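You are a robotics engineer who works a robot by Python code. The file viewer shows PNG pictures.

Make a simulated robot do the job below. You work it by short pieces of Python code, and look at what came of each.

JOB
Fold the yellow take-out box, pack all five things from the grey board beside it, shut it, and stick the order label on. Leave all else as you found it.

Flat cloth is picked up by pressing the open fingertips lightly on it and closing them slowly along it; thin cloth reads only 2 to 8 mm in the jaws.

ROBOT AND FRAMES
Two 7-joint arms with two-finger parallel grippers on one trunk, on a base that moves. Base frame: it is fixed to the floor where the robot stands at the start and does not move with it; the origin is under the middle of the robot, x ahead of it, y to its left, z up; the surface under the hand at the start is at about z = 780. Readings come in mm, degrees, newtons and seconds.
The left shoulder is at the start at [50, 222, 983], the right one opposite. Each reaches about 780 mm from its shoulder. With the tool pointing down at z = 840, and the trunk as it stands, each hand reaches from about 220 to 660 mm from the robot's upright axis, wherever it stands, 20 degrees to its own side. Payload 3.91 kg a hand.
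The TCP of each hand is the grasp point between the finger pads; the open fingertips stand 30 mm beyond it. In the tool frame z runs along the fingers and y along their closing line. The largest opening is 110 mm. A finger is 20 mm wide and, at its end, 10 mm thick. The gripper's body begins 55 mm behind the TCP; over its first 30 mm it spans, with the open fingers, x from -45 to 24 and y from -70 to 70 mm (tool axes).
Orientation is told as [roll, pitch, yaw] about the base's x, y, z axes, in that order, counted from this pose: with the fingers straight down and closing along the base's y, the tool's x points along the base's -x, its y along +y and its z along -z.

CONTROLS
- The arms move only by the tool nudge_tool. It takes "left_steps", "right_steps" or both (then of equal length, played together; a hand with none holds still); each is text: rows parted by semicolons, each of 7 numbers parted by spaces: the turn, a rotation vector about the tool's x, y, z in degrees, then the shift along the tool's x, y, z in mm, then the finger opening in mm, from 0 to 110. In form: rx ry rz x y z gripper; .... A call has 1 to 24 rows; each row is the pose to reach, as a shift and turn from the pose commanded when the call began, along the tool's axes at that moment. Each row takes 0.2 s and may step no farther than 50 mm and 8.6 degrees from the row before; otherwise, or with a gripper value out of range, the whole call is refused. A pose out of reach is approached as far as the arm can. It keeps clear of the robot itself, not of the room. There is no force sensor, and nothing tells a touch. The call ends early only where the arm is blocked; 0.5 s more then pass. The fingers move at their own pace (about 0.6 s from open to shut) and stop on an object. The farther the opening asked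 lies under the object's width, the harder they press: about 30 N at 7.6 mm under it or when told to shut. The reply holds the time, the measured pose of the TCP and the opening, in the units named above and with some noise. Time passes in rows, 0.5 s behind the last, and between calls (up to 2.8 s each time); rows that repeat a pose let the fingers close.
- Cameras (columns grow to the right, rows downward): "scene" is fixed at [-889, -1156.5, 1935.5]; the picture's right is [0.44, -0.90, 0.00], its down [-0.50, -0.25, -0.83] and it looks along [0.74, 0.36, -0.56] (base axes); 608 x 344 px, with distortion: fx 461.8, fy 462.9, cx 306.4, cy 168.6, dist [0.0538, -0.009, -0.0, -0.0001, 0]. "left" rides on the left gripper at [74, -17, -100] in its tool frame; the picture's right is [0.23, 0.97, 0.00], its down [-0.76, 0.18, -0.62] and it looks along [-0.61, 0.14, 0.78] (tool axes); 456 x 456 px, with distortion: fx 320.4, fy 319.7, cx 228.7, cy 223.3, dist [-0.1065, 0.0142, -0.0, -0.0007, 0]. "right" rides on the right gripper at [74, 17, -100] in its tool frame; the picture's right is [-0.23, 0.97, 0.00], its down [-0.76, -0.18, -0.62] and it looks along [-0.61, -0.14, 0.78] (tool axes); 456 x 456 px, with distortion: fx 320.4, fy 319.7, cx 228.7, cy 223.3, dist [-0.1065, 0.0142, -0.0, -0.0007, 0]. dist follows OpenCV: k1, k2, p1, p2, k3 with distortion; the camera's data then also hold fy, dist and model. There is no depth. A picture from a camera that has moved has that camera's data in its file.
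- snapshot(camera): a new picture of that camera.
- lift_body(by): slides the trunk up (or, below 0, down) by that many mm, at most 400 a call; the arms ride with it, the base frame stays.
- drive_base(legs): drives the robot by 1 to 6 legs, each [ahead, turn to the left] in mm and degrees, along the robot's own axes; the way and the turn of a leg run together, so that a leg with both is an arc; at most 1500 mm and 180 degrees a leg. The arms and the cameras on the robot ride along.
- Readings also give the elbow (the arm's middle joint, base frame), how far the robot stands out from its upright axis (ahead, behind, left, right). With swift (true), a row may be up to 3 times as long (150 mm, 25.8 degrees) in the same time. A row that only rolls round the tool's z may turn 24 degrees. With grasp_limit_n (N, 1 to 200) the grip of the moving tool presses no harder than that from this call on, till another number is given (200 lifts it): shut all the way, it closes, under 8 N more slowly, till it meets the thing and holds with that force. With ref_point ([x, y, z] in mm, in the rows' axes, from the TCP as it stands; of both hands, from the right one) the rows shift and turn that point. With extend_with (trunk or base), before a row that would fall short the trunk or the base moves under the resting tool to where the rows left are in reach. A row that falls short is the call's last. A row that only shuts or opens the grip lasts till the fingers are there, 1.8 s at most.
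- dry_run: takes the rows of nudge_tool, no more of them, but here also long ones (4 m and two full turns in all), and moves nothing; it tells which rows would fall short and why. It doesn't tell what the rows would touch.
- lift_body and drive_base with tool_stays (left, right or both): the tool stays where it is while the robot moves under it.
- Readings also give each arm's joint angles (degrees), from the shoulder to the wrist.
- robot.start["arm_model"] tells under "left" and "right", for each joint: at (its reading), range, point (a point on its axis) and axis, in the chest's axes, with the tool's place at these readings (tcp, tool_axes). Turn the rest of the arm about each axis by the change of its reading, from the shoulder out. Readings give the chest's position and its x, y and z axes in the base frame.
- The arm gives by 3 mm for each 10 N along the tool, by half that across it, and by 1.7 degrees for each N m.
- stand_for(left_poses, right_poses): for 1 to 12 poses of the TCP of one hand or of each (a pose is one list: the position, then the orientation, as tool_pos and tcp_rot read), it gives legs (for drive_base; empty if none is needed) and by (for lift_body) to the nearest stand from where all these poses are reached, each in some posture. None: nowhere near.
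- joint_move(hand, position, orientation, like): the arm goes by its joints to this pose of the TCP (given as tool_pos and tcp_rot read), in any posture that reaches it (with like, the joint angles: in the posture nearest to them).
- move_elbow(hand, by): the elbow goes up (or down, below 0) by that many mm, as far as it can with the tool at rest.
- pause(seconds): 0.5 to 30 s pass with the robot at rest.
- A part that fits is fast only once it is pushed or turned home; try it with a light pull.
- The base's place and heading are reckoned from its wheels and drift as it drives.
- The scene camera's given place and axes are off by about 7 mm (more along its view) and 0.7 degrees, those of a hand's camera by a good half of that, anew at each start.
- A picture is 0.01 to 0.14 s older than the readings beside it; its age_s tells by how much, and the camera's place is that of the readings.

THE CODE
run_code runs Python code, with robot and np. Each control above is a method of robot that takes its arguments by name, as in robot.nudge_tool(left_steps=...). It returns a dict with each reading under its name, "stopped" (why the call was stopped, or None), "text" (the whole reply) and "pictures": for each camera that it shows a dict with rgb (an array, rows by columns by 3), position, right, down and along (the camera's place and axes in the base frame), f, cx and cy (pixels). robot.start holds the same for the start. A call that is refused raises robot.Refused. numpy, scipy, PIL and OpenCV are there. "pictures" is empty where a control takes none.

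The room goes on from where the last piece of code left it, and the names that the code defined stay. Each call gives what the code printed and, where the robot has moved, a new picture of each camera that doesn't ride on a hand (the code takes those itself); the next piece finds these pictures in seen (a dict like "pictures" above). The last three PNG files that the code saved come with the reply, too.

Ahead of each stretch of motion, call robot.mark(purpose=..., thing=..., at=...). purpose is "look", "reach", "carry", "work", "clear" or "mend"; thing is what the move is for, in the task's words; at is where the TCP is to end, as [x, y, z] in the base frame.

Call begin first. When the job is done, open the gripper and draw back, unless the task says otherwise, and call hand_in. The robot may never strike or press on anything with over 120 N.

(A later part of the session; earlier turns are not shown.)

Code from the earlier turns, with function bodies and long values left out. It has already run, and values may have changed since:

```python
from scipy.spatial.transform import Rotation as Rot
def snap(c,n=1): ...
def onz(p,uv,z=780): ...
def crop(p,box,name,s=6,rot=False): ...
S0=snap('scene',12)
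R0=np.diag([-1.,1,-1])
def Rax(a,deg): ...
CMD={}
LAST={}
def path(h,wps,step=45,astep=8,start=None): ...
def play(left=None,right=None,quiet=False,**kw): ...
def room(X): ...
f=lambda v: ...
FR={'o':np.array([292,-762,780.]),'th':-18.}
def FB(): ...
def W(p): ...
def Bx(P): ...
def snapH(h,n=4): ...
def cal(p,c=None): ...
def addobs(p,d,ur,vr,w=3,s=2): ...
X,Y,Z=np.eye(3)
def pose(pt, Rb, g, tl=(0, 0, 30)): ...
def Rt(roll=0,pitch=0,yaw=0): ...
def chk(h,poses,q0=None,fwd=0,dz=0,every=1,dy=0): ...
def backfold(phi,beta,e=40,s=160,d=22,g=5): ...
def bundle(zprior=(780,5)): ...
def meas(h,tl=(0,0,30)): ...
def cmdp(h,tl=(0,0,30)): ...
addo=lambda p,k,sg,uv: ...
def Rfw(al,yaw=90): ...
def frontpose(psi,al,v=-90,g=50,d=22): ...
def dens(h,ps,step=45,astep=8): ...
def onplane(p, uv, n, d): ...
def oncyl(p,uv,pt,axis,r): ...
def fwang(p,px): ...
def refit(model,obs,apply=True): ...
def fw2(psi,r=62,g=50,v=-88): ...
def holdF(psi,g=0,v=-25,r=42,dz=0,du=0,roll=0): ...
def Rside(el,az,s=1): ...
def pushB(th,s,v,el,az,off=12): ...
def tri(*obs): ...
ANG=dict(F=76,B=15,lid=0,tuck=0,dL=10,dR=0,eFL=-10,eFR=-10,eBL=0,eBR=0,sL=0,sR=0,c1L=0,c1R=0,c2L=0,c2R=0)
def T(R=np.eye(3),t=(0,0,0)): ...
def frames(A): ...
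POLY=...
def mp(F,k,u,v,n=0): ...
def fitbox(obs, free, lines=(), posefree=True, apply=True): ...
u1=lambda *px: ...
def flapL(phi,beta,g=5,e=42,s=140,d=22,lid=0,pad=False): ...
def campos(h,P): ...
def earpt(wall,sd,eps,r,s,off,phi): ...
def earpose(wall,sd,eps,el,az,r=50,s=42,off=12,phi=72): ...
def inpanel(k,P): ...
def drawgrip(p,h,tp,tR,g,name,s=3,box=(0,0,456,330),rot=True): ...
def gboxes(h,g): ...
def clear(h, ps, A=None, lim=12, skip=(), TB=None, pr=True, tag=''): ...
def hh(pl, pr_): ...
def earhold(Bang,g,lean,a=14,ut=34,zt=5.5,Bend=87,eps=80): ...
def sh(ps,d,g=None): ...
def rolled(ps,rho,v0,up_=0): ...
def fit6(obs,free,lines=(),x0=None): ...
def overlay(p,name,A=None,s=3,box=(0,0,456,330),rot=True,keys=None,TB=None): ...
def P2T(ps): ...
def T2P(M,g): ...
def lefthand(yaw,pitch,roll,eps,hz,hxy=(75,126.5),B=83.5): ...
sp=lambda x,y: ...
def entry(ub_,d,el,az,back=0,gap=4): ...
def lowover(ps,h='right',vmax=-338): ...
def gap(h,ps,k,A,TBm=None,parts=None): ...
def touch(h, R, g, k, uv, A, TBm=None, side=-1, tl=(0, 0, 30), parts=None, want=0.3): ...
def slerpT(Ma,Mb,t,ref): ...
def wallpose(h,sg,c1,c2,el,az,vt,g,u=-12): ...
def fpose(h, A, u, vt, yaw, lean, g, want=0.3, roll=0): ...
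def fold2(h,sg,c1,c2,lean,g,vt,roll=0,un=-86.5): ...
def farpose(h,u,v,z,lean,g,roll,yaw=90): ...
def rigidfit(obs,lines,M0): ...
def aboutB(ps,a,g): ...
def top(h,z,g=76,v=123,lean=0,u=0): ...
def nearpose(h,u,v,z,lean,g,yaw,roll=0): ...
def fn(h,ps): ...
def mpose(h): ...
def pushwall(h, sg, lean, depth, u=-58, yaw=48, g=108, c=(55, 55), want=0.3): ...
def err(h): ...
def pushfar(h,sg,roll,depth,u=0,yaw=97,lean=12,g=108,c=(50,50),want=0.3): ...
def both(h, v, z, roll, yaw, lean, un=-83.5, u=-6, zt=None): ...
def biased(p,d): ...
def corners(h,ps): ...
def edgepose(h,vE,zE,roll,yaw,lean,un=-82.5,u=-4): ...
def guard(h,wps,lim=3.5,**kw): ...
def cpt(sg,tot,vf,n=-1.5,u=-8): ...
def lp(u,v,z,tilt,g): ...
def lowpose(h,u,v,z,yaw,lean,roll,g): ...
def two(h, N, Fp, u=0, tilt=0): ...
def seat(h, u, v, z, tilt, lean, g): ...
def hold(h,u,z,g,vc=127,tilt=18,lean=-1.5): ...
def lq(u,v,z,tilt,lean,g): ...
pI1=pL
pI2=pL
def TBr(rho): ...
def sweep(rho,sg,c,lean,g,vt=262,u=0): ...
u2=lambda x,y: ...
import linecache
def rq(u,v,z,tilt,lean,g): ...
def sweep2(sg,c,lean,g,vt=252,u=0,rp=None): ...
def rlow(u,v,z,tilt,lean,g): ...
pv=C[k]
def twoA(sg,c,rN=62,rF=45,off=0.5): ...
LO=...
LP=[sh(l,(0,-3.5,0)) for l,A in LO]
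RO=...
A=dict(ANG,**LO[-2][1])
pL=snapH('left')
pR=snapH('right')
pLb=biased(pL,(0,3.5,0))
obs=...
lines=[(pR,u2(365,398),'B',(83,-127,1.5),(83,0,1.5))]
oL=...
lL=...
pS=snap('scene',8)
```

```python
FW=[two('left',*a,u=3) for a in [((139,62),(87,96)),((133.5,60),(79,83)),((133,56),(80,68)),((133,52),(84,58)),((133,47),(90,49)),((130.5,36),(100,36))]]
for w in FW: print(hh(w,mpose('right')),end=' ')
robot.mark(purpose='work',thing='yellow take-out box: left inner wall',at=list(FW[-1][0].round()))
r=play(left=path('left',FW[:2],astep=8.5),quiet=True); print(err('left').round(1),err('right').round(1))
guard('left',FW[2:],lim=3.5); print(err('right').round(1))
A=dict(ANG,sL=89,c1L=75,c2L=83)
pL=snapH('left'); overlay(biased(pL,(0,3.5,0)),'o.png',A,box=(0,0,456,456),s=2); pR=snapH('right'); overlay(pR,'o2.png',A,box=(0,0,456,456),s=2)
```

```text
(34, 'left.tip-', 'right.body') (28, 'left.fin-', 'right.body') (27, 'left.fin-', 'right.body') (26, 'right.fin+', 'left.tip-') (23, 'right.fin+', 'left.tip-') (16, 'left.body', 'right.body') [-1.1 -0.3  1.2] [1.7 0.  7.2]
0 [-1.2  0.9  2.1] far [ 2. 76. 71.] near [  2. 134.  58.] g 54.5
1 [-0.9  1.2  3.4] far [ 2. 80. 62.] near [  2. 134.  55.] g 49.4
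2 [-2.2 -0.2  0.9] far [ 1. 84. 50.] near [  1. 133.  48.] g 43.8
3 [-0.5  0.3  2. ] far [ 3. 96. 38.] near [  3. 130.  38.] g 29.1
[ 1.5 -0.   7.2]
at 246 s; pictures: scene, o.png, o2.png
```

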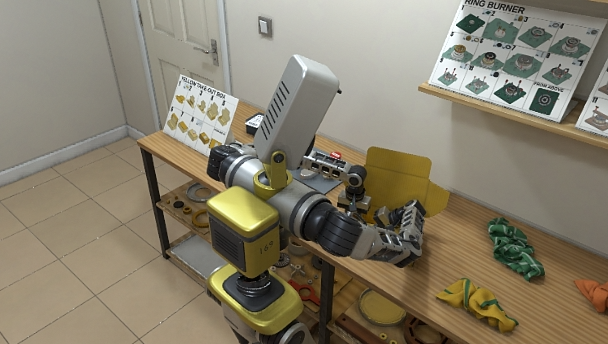

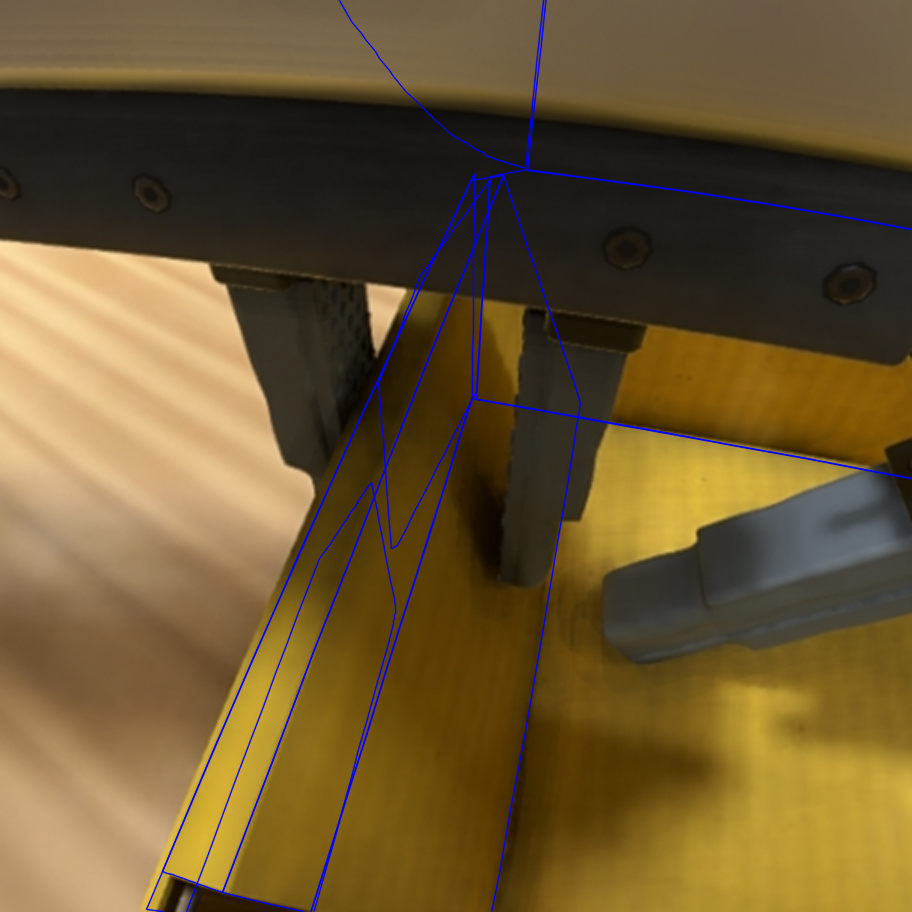

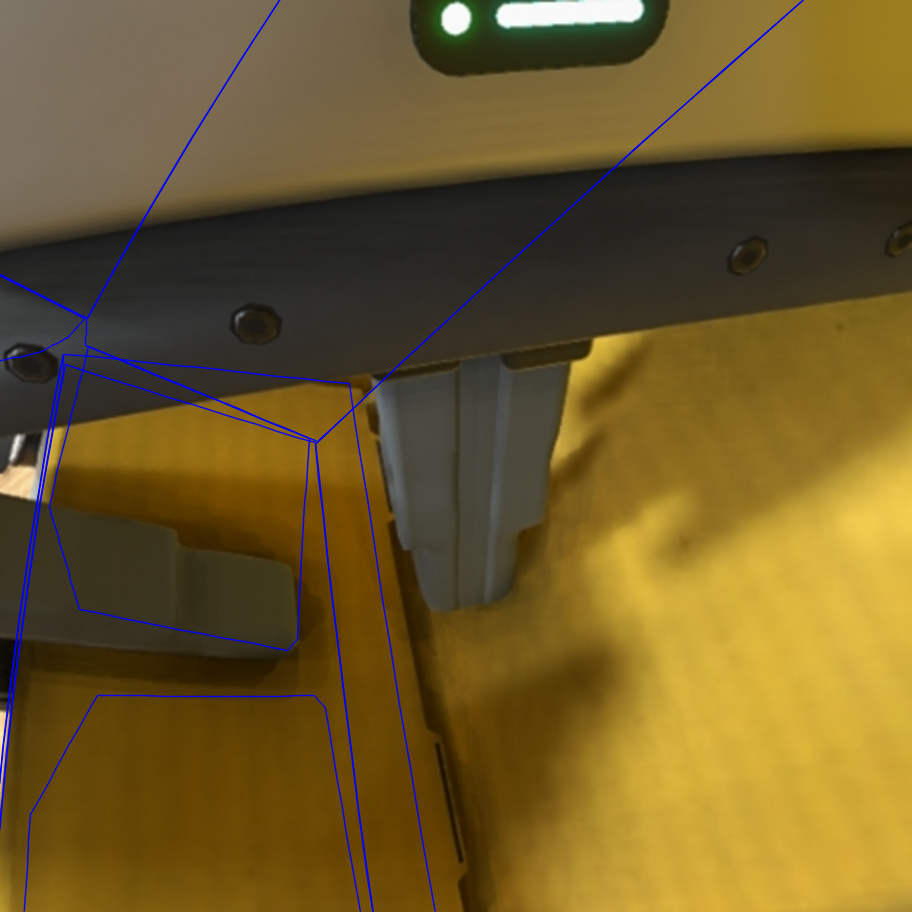

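```python
SW=[seat('left',9,110,28,8,-1,19),seat('left',14,117,22,16,-3,13.5),seat('left',16,120.5,19,18,-3,10)]
m=CMD['right']
Rw=[sh(m,(0,-12,30)),rq(0,5,105,3,36,0),rq(-35,-95,140,12,18,0)]
A=dict(ANG,sL=90,c1L=80,c2L=90,eBL=90,eFL=90)
Rp=path('right',Rw,step=40)
for i,w in enumerate(Rp): clear('right',w,A,lim=12,tag=fn('right',w)+str(hh(SW[min(max(i-1,0),2)],w)))
robot.mark(purpose='work',thing='yellow take-out box: left inner wall into its slots',at=list(SW[-1][0].round()))
Lp=[CMD['left']]+path('left',SW[:2],astep=8.5)
r=play(left=Lp,right=Rp,quiet=True); print(err('left').round(1),fn('left',mpose('left')),LAST['left_opening'])
guard('left',SW[2:],lim=4)
pL=snapH('left'); crop(pL,(0,0,456,330),'l.png',3,True); pR=snapH('right'); overlay(pR,'o2.png',A,box=(0,0,456,456),s=2)
```

```text
far [ 2. 59. 35.] near [ 3. 56. 32.](23, 'right.body', 'left.body') 
far [ 2. 43. 59.] near [ 2. 39. 56.](34, 'left.body2', 'right.body') 
far [ 1. 26. 84.] near [ 1. 22. 80.](35, 'right.tip+', 'left.body') 
far [ -0.   9. 108.] near [ -0.   5. 105.](49, 'left.body', 'right.tip+') 
far [-12. -24. 119.] near [-12. -28. 116.](81, 'left.body', 'right.tip+') 
far [-23. -57. 130.] near [-23. -62. 128.](111, 'right.body', 'left.wrist') 
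far [-35. -90. 142.] near [-35. -95. 140.](133, 'left.wrist', 'right.body') 
[-4.4 -5.2 14.3] far [  9. 101.  37.] near [  9. 128.  37.] 21.3
0 [-6.4 -7.2 18.3] far [  9. 101.  37.] near [  9. 128.  38.] g 21.8
halt
at 248 s; pictures: scene, l.png, o2.png
```

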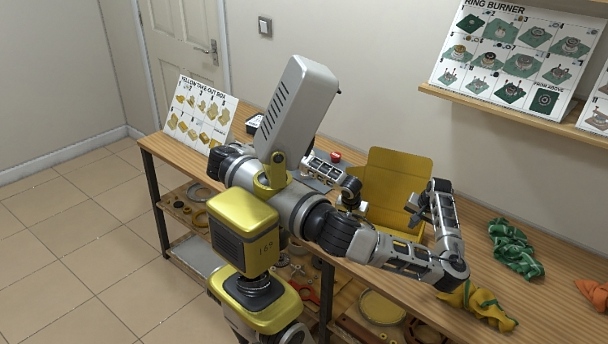

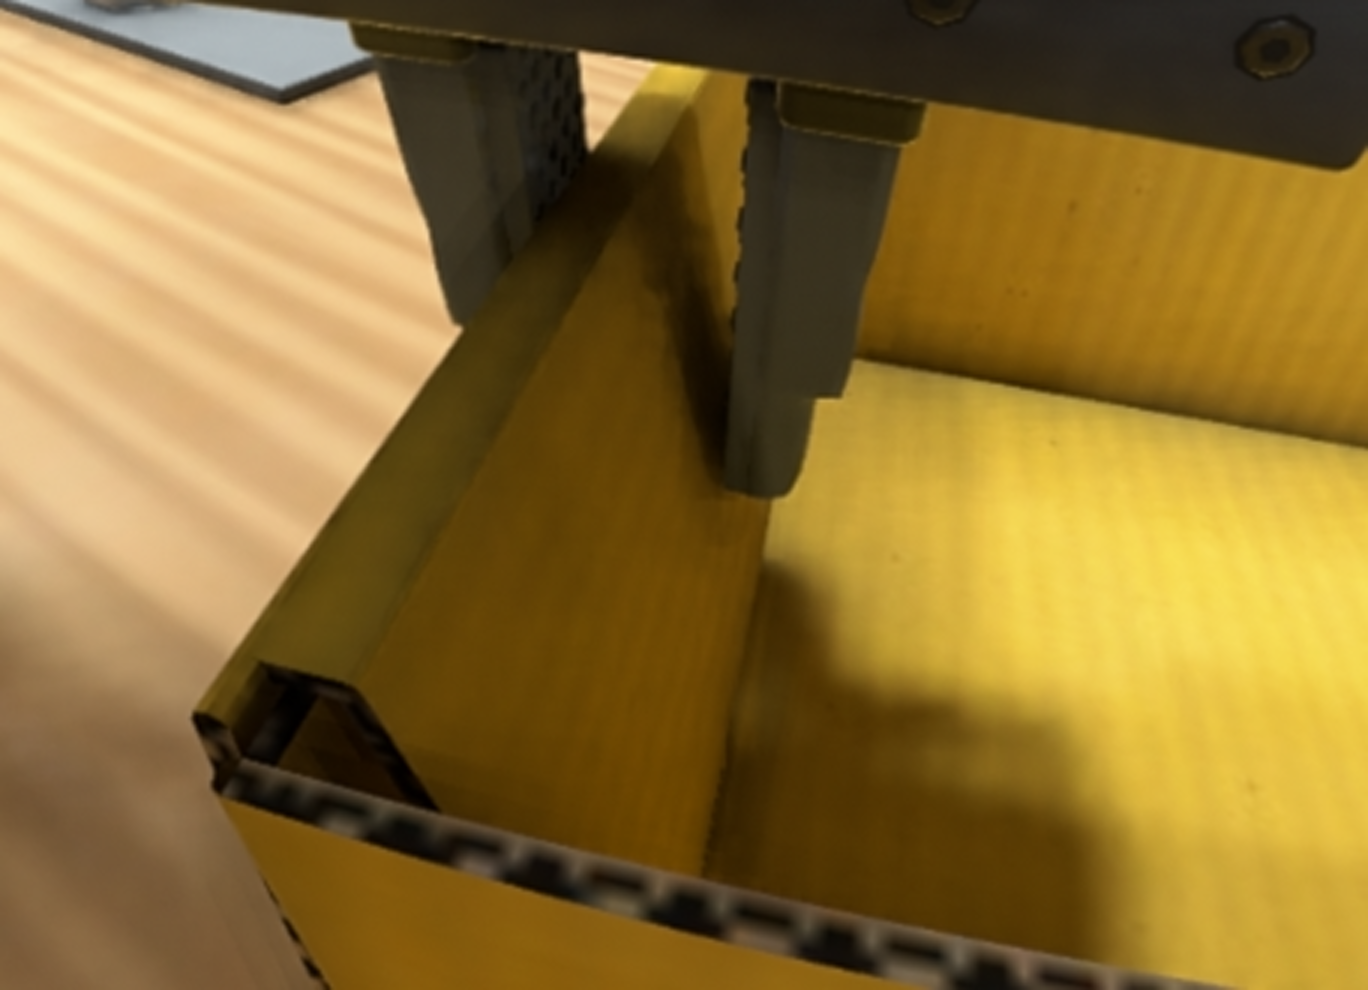

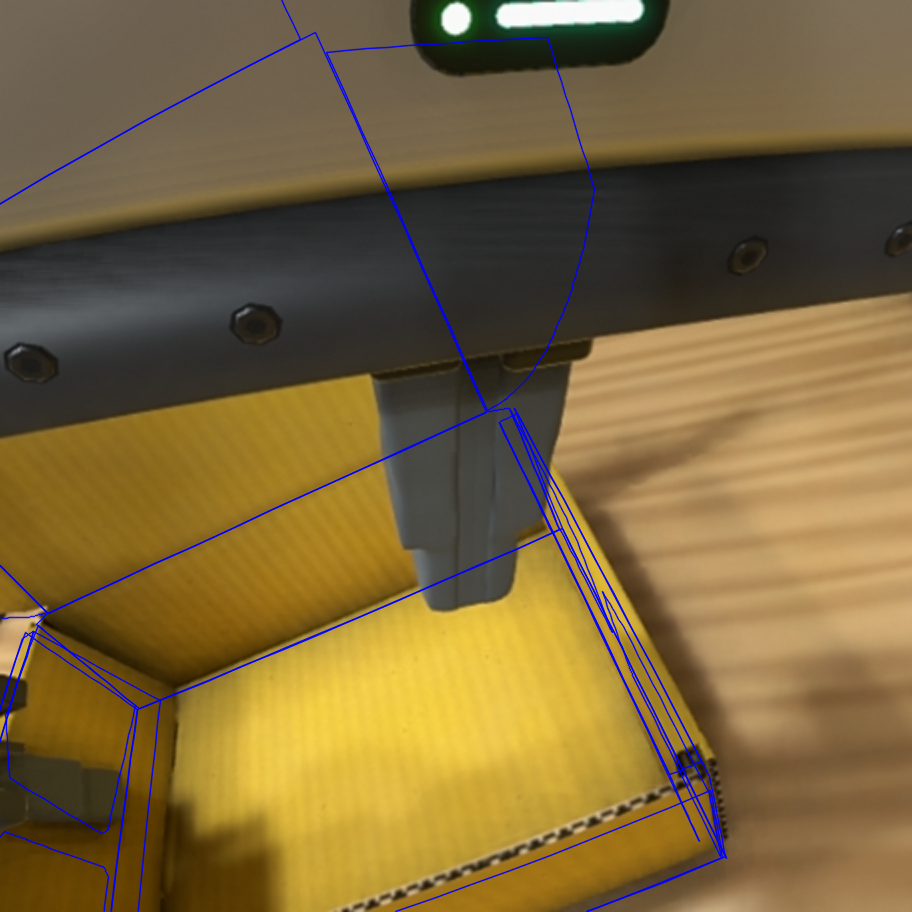

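```python
m=mpose('left'); print(fn('left',m),(FB().T@m[1]).round(2))
w=pose(Bx(m[0]+m[1]@[0,0,30])+[0,0,3],Rax(Y,-16)@R0,26)
robot.mark(purpose='mend',thing='yellow take-out box: left inner wall',at=list(w[0].round()))
r=play(left=[w],quiet=True); print(err('left').round(1),fn('left',mpose('left')),LAST['left_opening'])
pL=snapH('left'); crop(pL,(0,0,456,330),'l.png',3,True); pR=snapH('right'); crop(pR,(300,0,456,200),'r.png',6,True)
```

```text
far [  9. 101.  37.] near [  9. 128.  38.] [[-0.95  0.01  0.3 ]
 [ 0.01  1.    0.  ]
 [-0.3   0.   -0.95]]
[-1.3 -0.2 -0. ] far [ 8. 98. 41.] near [  8. 129.  40.] 26.0
at 249 s; pictures: scene, l.png, r.png
```

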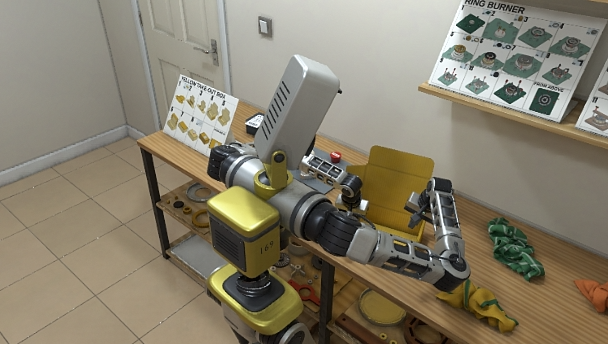

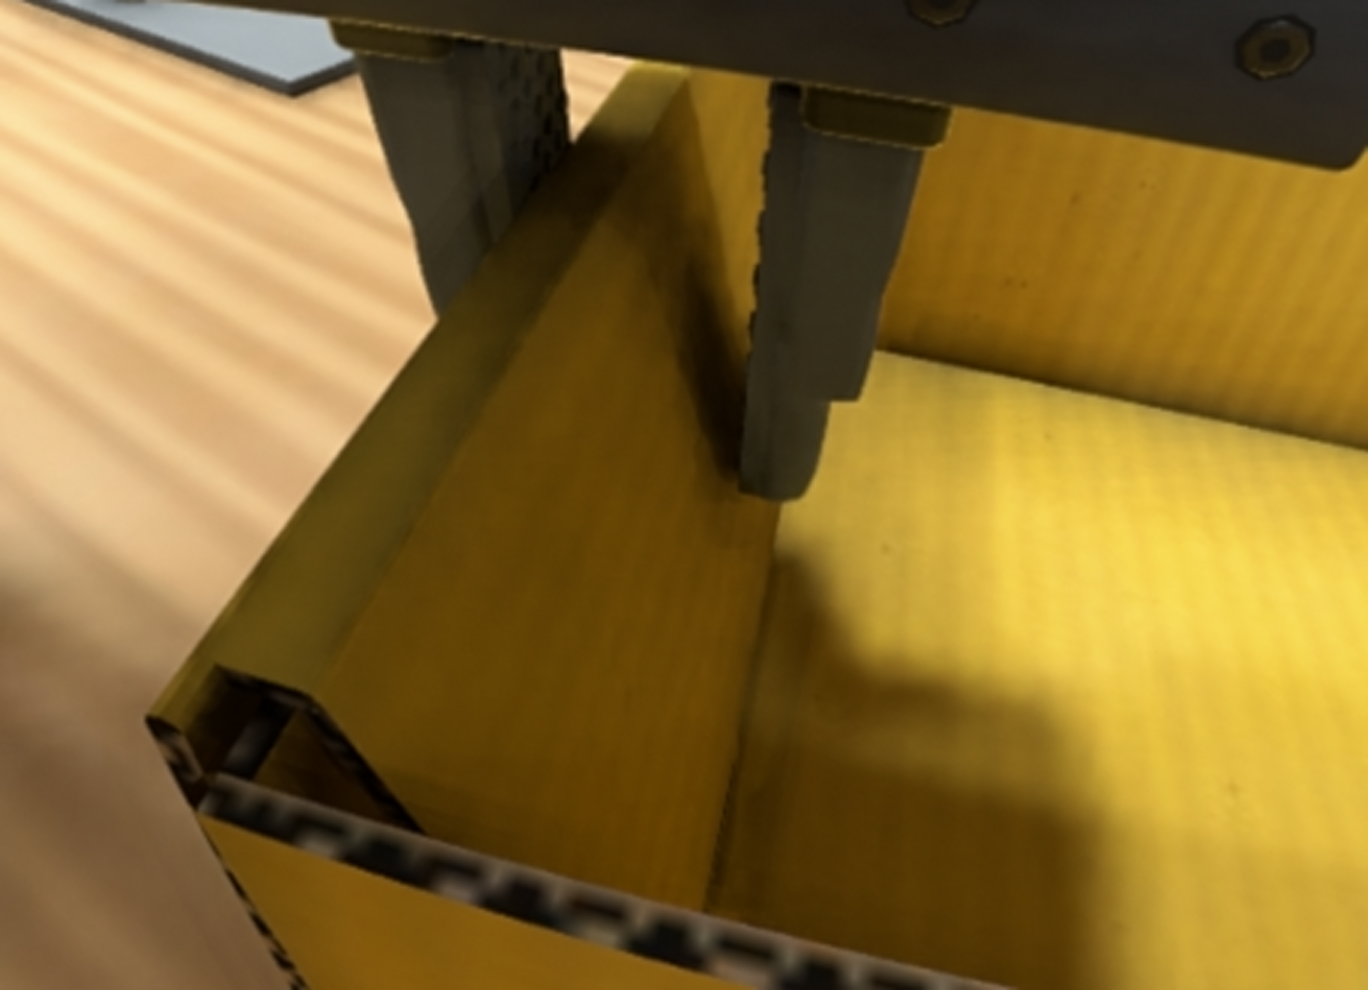

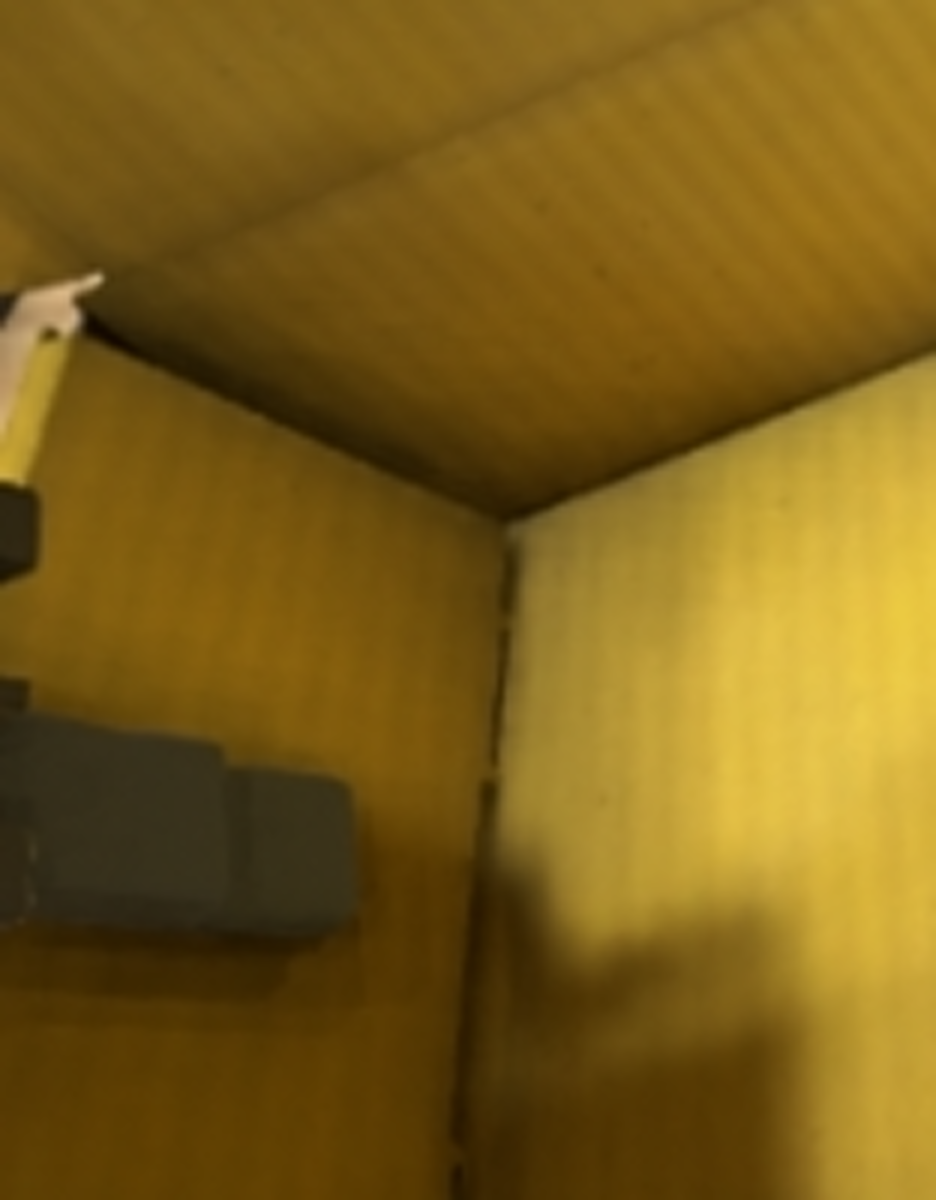

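```python
def outp(u,v,z,tilt,lean,g): return pose((u,v,z),Rax(X,-lean)@Rax(Y,-tilt)@R0,g,tl=(0,g/2,30))
robot.mark(purpose='work',thing='yellow take-out box: left inner wall into its slots',at=list(outp(4,131,13,0,-2,12)[0].round()))
r=play(left=[outp(7,129.5,30,8,0,35),outp(4,129.5,14,0,0,39),outp(4,129.5,14,0,0,30),outp(4,130,14,0,-1,22)],quiet=True); print(err('left').round(1),fn('left',mpose('left')),LAST['left_opening'])
guard('left',[outp(4,131,14,0,-2,16),outp(4,132,14,0,-3,10.5)],lim=4)
pL=snapH('left'); crop(pL,(0,0,456,330),'l.png',3,True); pR=snapH('right'); crop(pR,(300,0,456,200),'r.png',6,True)
```

```text
[-1.  -0.8  2.7] far [  3. 101.  16.] near [  3. 130.  17.] 24.6
0 [-0.7 -1.   3.1] far [  3. 107.  17.] near [  3. 130.  17.] g 17.9
1 [-0.4 -1.   2.3] far [  4. 115.  16.] near [  4. 130.  16.] g 9.4
at 252 s; pictures: scene, l.png, r.png
```

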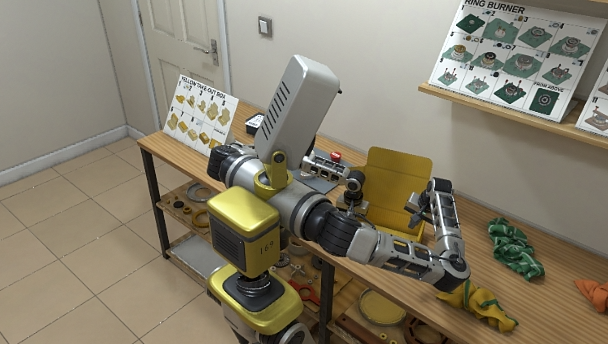

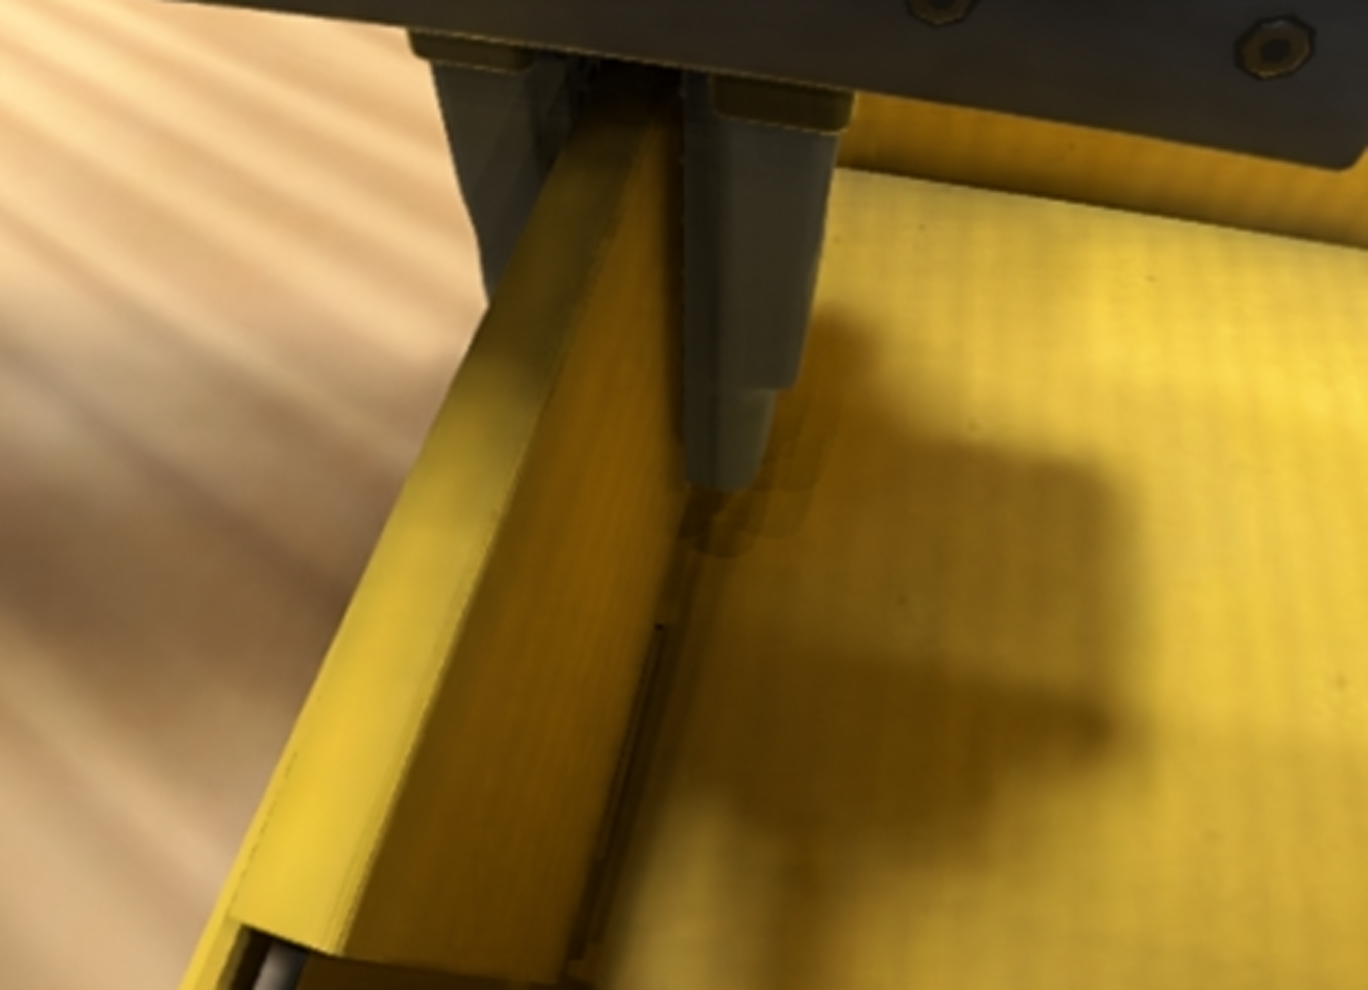

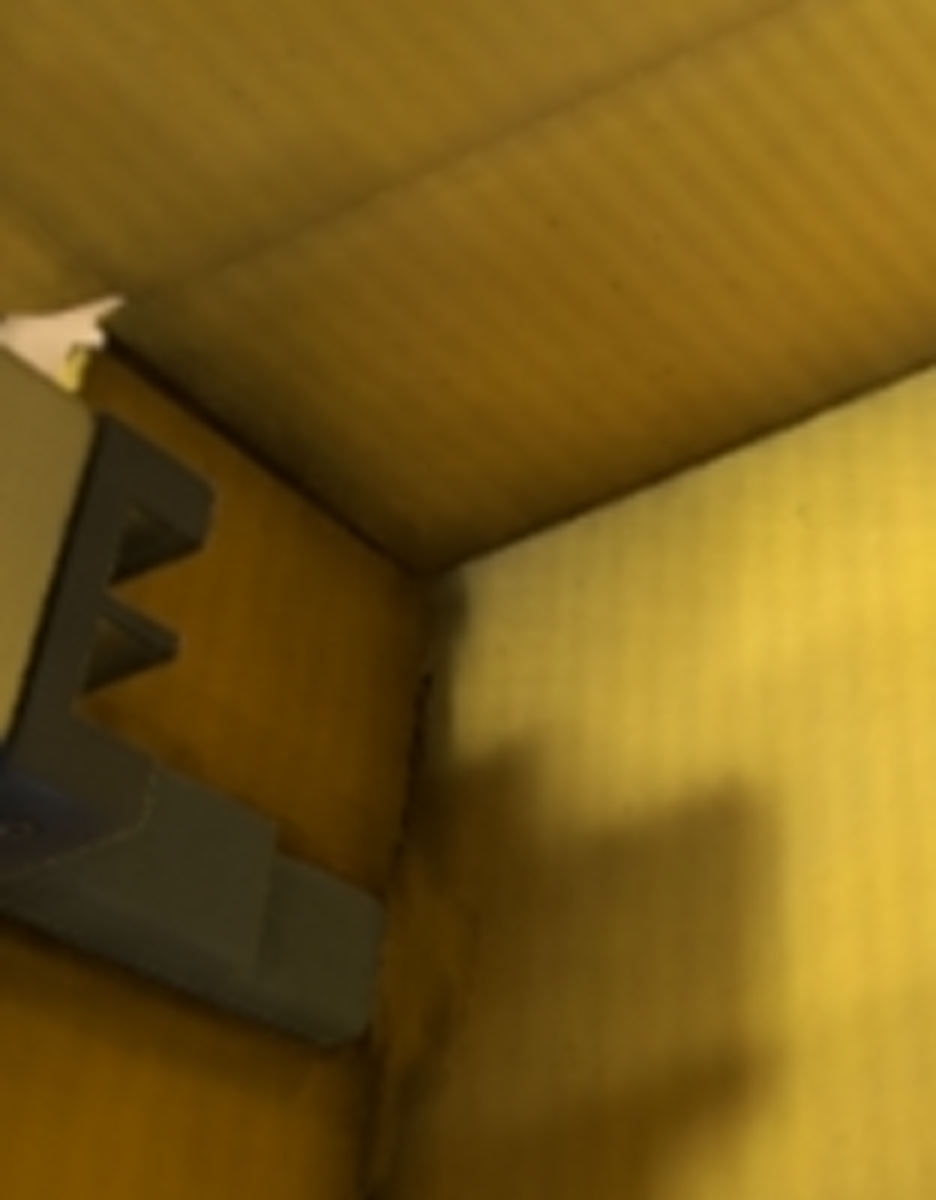

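```python
r=play(left=[seat('left',8,120.5,18,6,-3,10.5),seat('left',12,120.8,19,12,-3,10.5),seat('left',16,121,19,18,-3,10)],quiet=True); print(err('left').round(1),fn('left',mpose('left')),LAST['left_opening'])
for z in (11,4,-2,-5):
    if err('left')[2]>14.5: break
    r=play(left=[seat('left',16,121,z,18,-3,10)],quiet=True); print(z,err('left').round(1),fn('left',mpose('left')),LAST['left_opening'])
pL=snapH('left'); crop(pL,(0,0,456,330),'l.png',3,True); pR=snapH('right'); crop(pR,(300,0,456,200),'r.png',6,True)
```

```text
[-0.4  0.4  0.9] far [ 15. 115.  20.] near [ 15. 132.  20.] 11.4
11 [ 0.5 -0.4  2.1] far [ 16. 114.  13.] near [ 16. 131.  14.] 11.6
4 [ 0.3 -0.1  7.2] far [ 16. 115.  11.] near [ 16. 131.  12.] 11.7
-2 [ 0.6  0.3 12.1] far [ 16. 115.  10.] near [ 17. 132.  11.] 11.6
-5 [-1.  -0.  13.9] far [ 14. 115.   9.] near [ 14. 131.   9.] 11.5
at 255 s; pictures: scene, l.png, r.png
```

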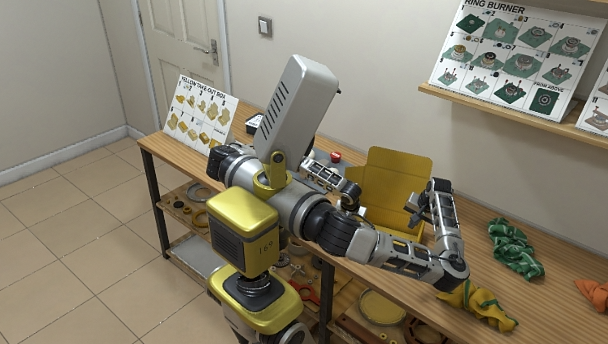

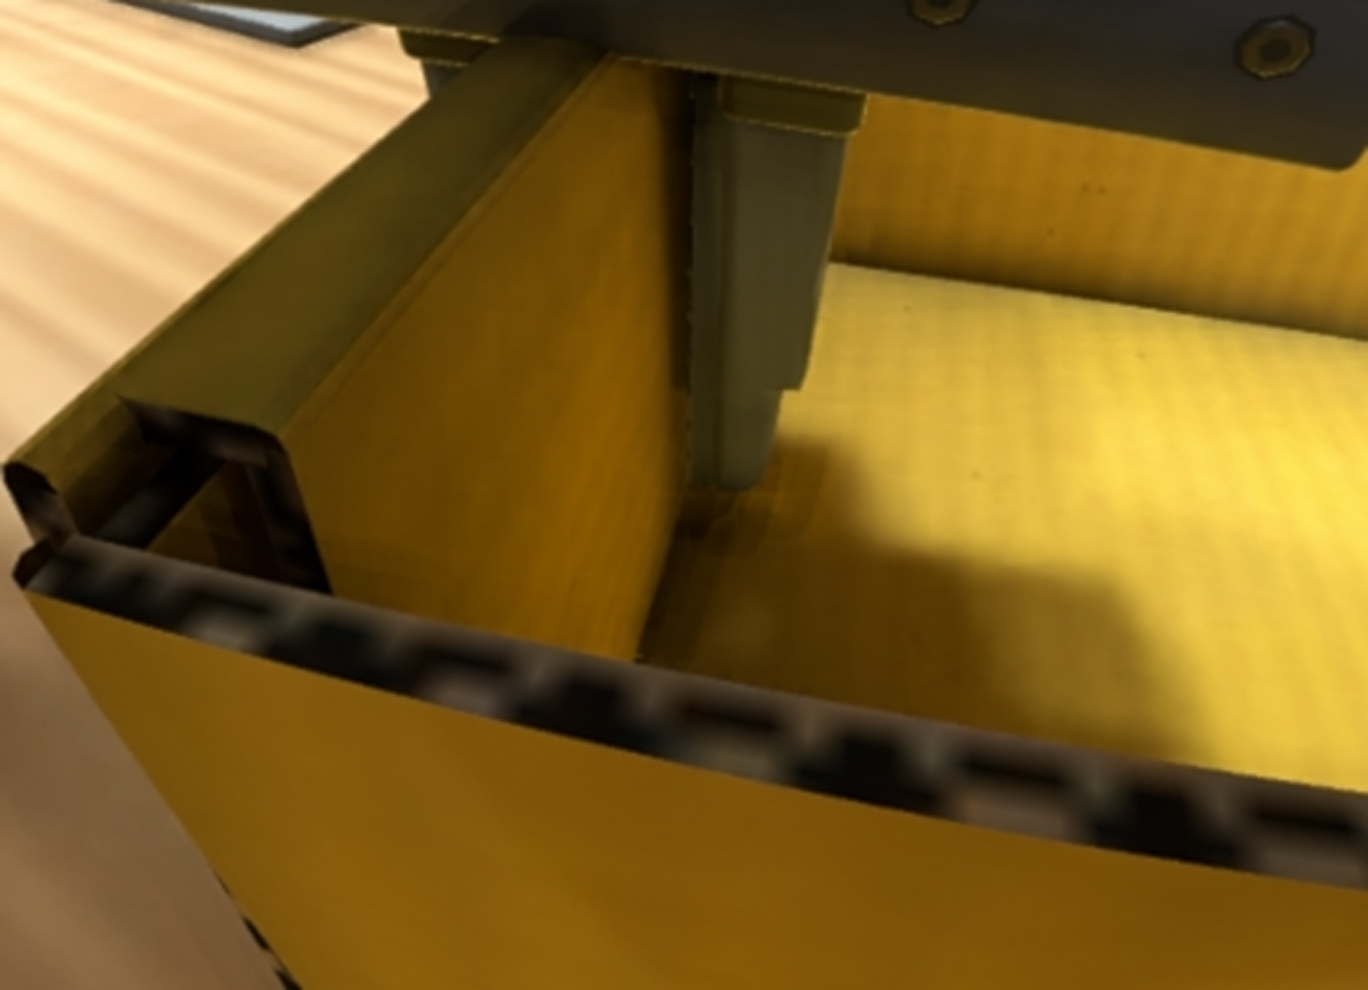

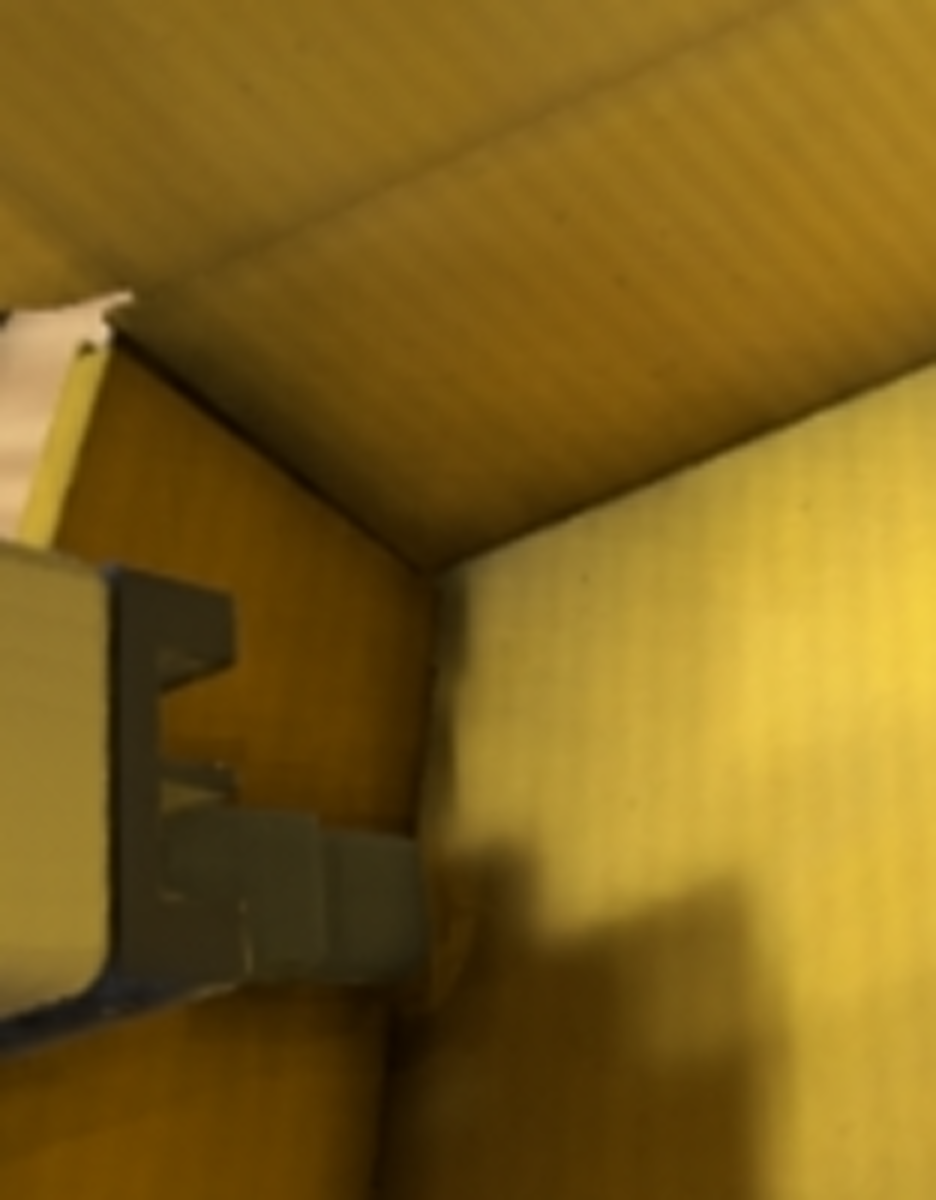

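```python
def oz(p,px,z): return np.array(onz(cal(p) if 'hand' in p else p,px,z)).ravel()
for nm,px1,px2,z in [('eggA',(289,481),(223,486),808),('eggB',(202,372),(140,362),808),('red',None,(294,424),826),('black',(115,342),None,826),('foilnear',(103,415),None,808),('foilfar',None,(245,432),808),('corner',(201,572),(86,606),786)]:
    for p,px in ((pI1,px1),(pI2,px2)):
        if px: X_=oz(p,u2(*px),z); print(nm,X_.round(),np.round(room(X_)),Bx(X_).round())
crop(pI1,(250,150,456,340),'a.png',6,True); crop(pI2,(250,150,456,340),'b.png',6,True)
print(room(FR['o']),room(LAST['chest position']),FR)
```

```text
eggA [ 642. -544.  808.] [[ 758. -366.  808.]] [294. 309.  28.]
eggA [ 644. -546.  808.] [[ 760. -367.  808.]] [295. 307.  28.]
eggB [ 744. -389.  808.] [[ 817. -191.  808.]] [403. 458.  28.]
eggB [ 740. -394.  808.] [[ 815. -197.  808.]] [399. 453.  28.]
red [ 757. -520.  826.] [[ 863. -314.  826.]] [409. 326.  46.]
black [ 636. -384.  826.] [[ 712. -212.  826.]] [296. 469.  46.]
foilnear [ 569. -450.  808.] [[ 663. -293.  808.]] [225. 407.  28.]
foilfar [ 736. -498.  808.] [[ 837. -298.  808.]] [390. 349.  28.]
corner [ 531. -566.  786.] [[ 655. -415.  786.]] [181. 293.   6.]
corner [ 529. -569.  786.] [[ 655. -419.  786.]] [179. 289.   6.]
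[[ 571. -749.  780.]] [[  90. -637. 1183.]] {'o': array([ 365.25586529, -867.82351689,  780.        ]), 'th': np.float64(3.017834433882297)}
at 255 s; pictures: a.png, b.png
```

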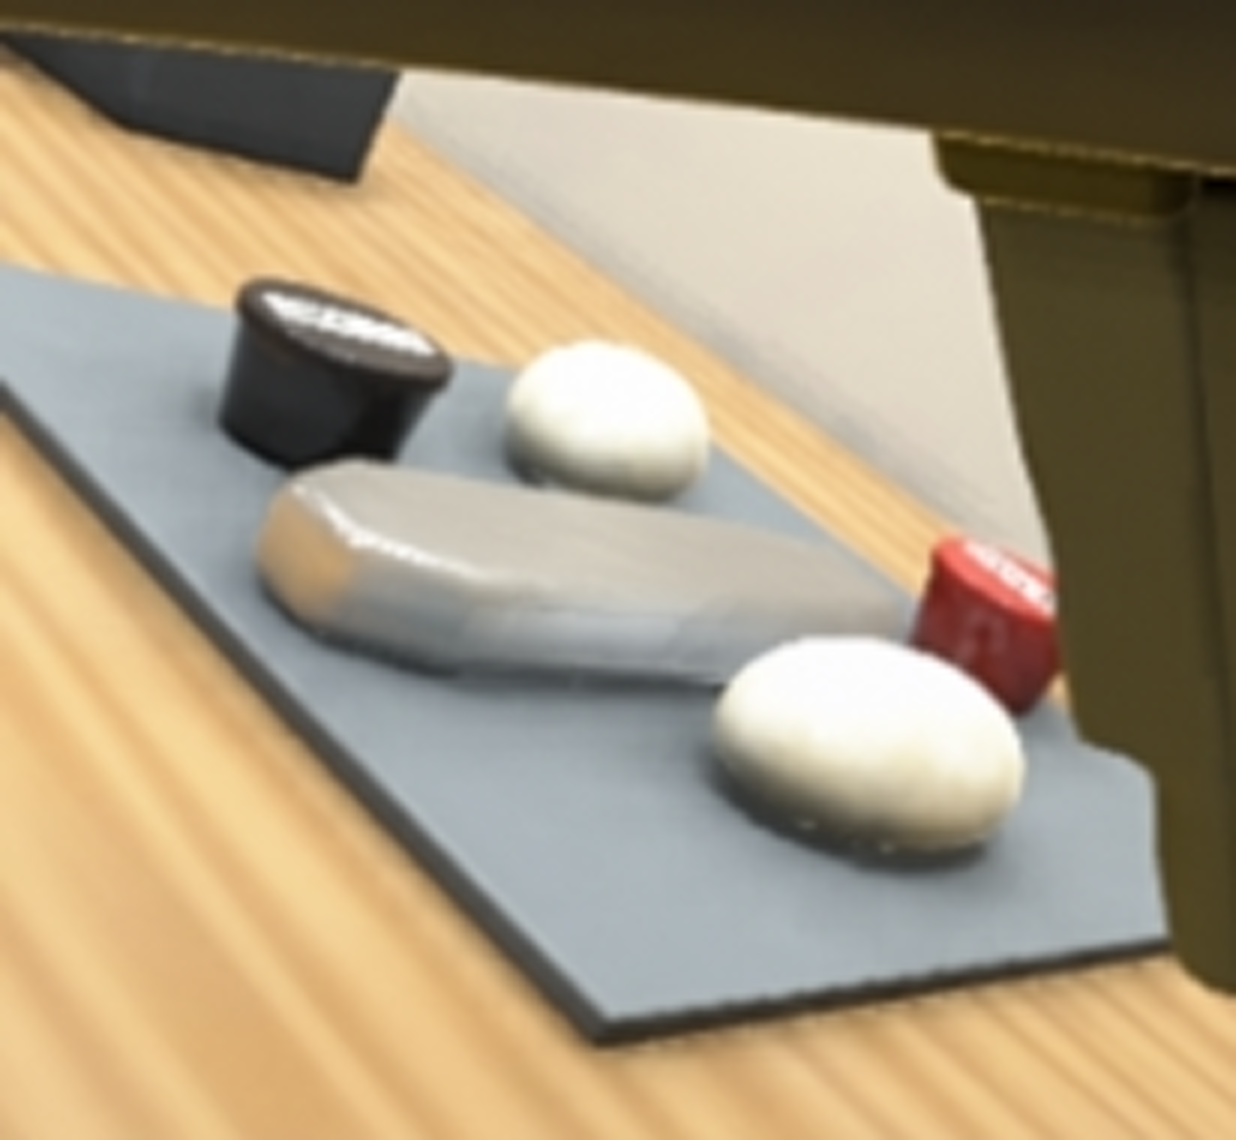

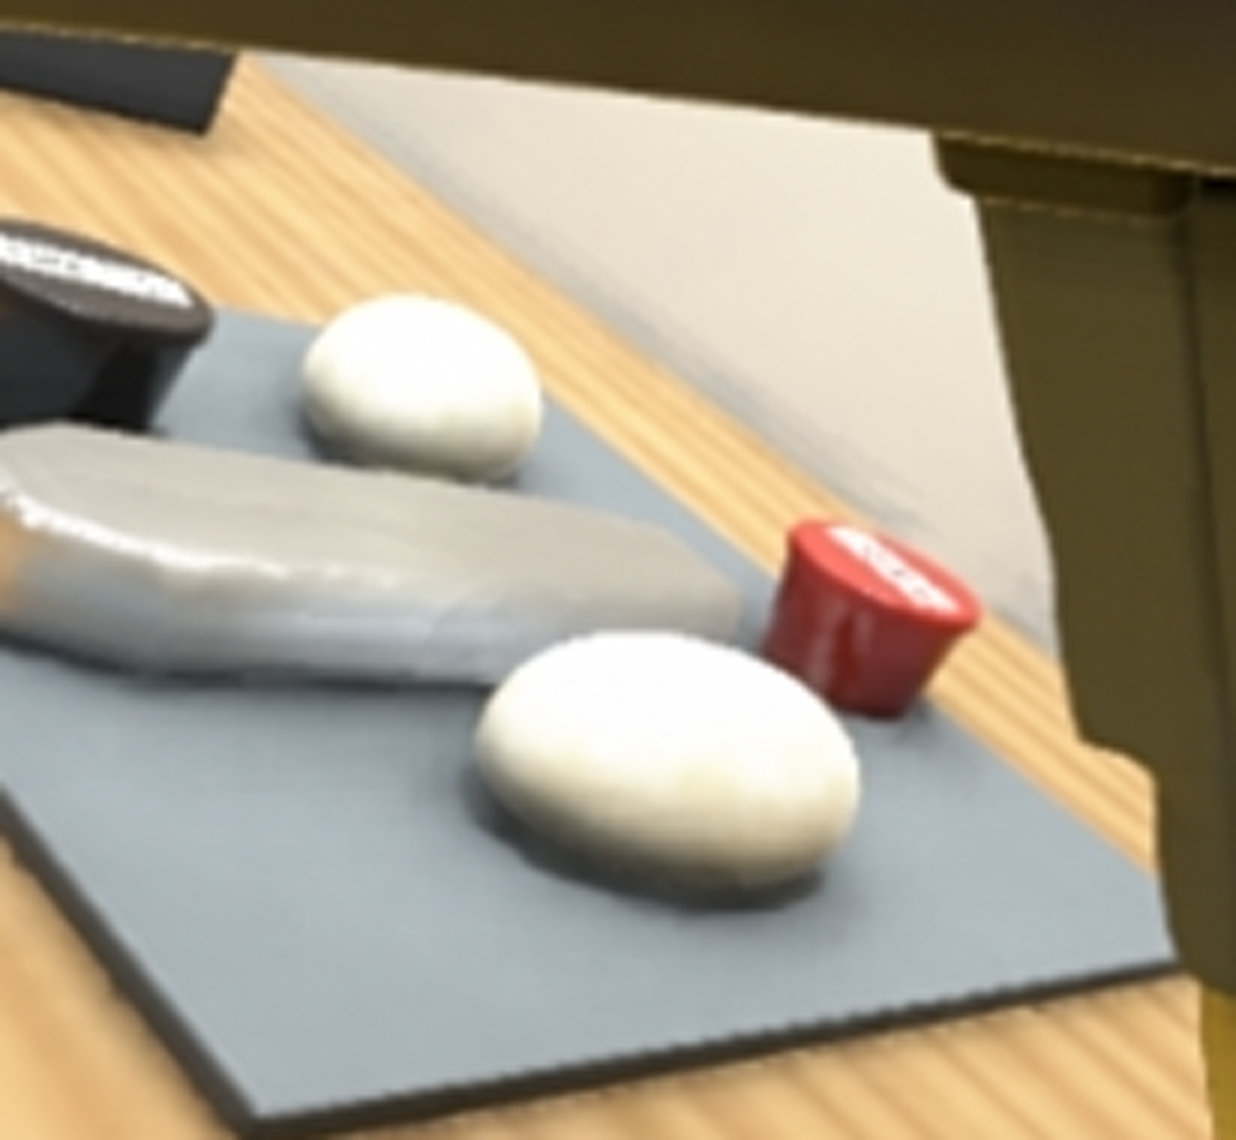

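```python
crop(S0,(130,70,400,344),'a.png',4); pS=snap('scene',8); crop(pS,(130,70,400,344),'b.png',4)
am=robot.start['arm_model']['left']; print(am if not isinstance(am,dict) else {k:v for k,v in am.items()})
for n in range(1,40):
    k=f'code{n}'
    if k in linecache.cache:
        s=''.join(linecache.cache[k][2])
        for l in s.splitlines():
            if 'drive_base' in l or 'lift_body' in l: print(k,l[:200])
```

```text
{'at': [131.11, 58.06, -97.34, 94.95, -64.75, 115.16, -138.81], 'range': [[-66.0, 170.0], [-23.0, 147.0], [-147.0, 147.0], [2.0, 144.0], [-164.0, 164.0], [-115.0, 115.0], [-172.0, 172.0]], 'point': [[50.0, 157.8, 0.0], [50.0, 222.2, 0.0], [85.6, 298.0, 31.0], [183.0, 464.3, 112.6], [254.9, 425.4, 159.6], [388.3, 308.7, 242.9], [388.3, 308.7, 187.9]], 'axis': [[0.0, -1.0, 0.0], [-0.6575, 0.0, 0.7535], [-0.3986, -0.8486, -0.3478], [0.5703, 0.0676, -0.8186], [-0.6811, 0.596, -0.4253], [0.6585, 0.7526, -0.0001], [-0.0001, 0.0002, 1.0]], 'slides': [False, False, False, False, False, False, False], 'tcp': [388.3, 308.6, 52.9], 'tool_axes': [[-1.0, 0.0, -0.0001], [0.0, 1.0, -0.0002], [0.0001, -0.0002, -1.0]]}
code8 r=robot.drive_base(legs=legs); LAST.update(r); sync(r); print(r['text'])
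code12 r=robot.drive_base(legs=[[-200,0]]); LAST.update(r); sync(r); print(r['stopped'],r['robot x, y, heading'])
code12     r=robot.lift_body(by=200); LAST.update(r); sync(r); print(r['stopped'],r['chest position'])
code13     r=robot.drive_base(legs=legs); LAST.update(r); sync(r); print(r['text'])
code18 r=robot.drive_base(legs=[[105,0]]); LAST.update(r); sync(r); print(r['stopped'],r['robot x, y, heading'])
at 255 s; pictures: a.png, b.png
```

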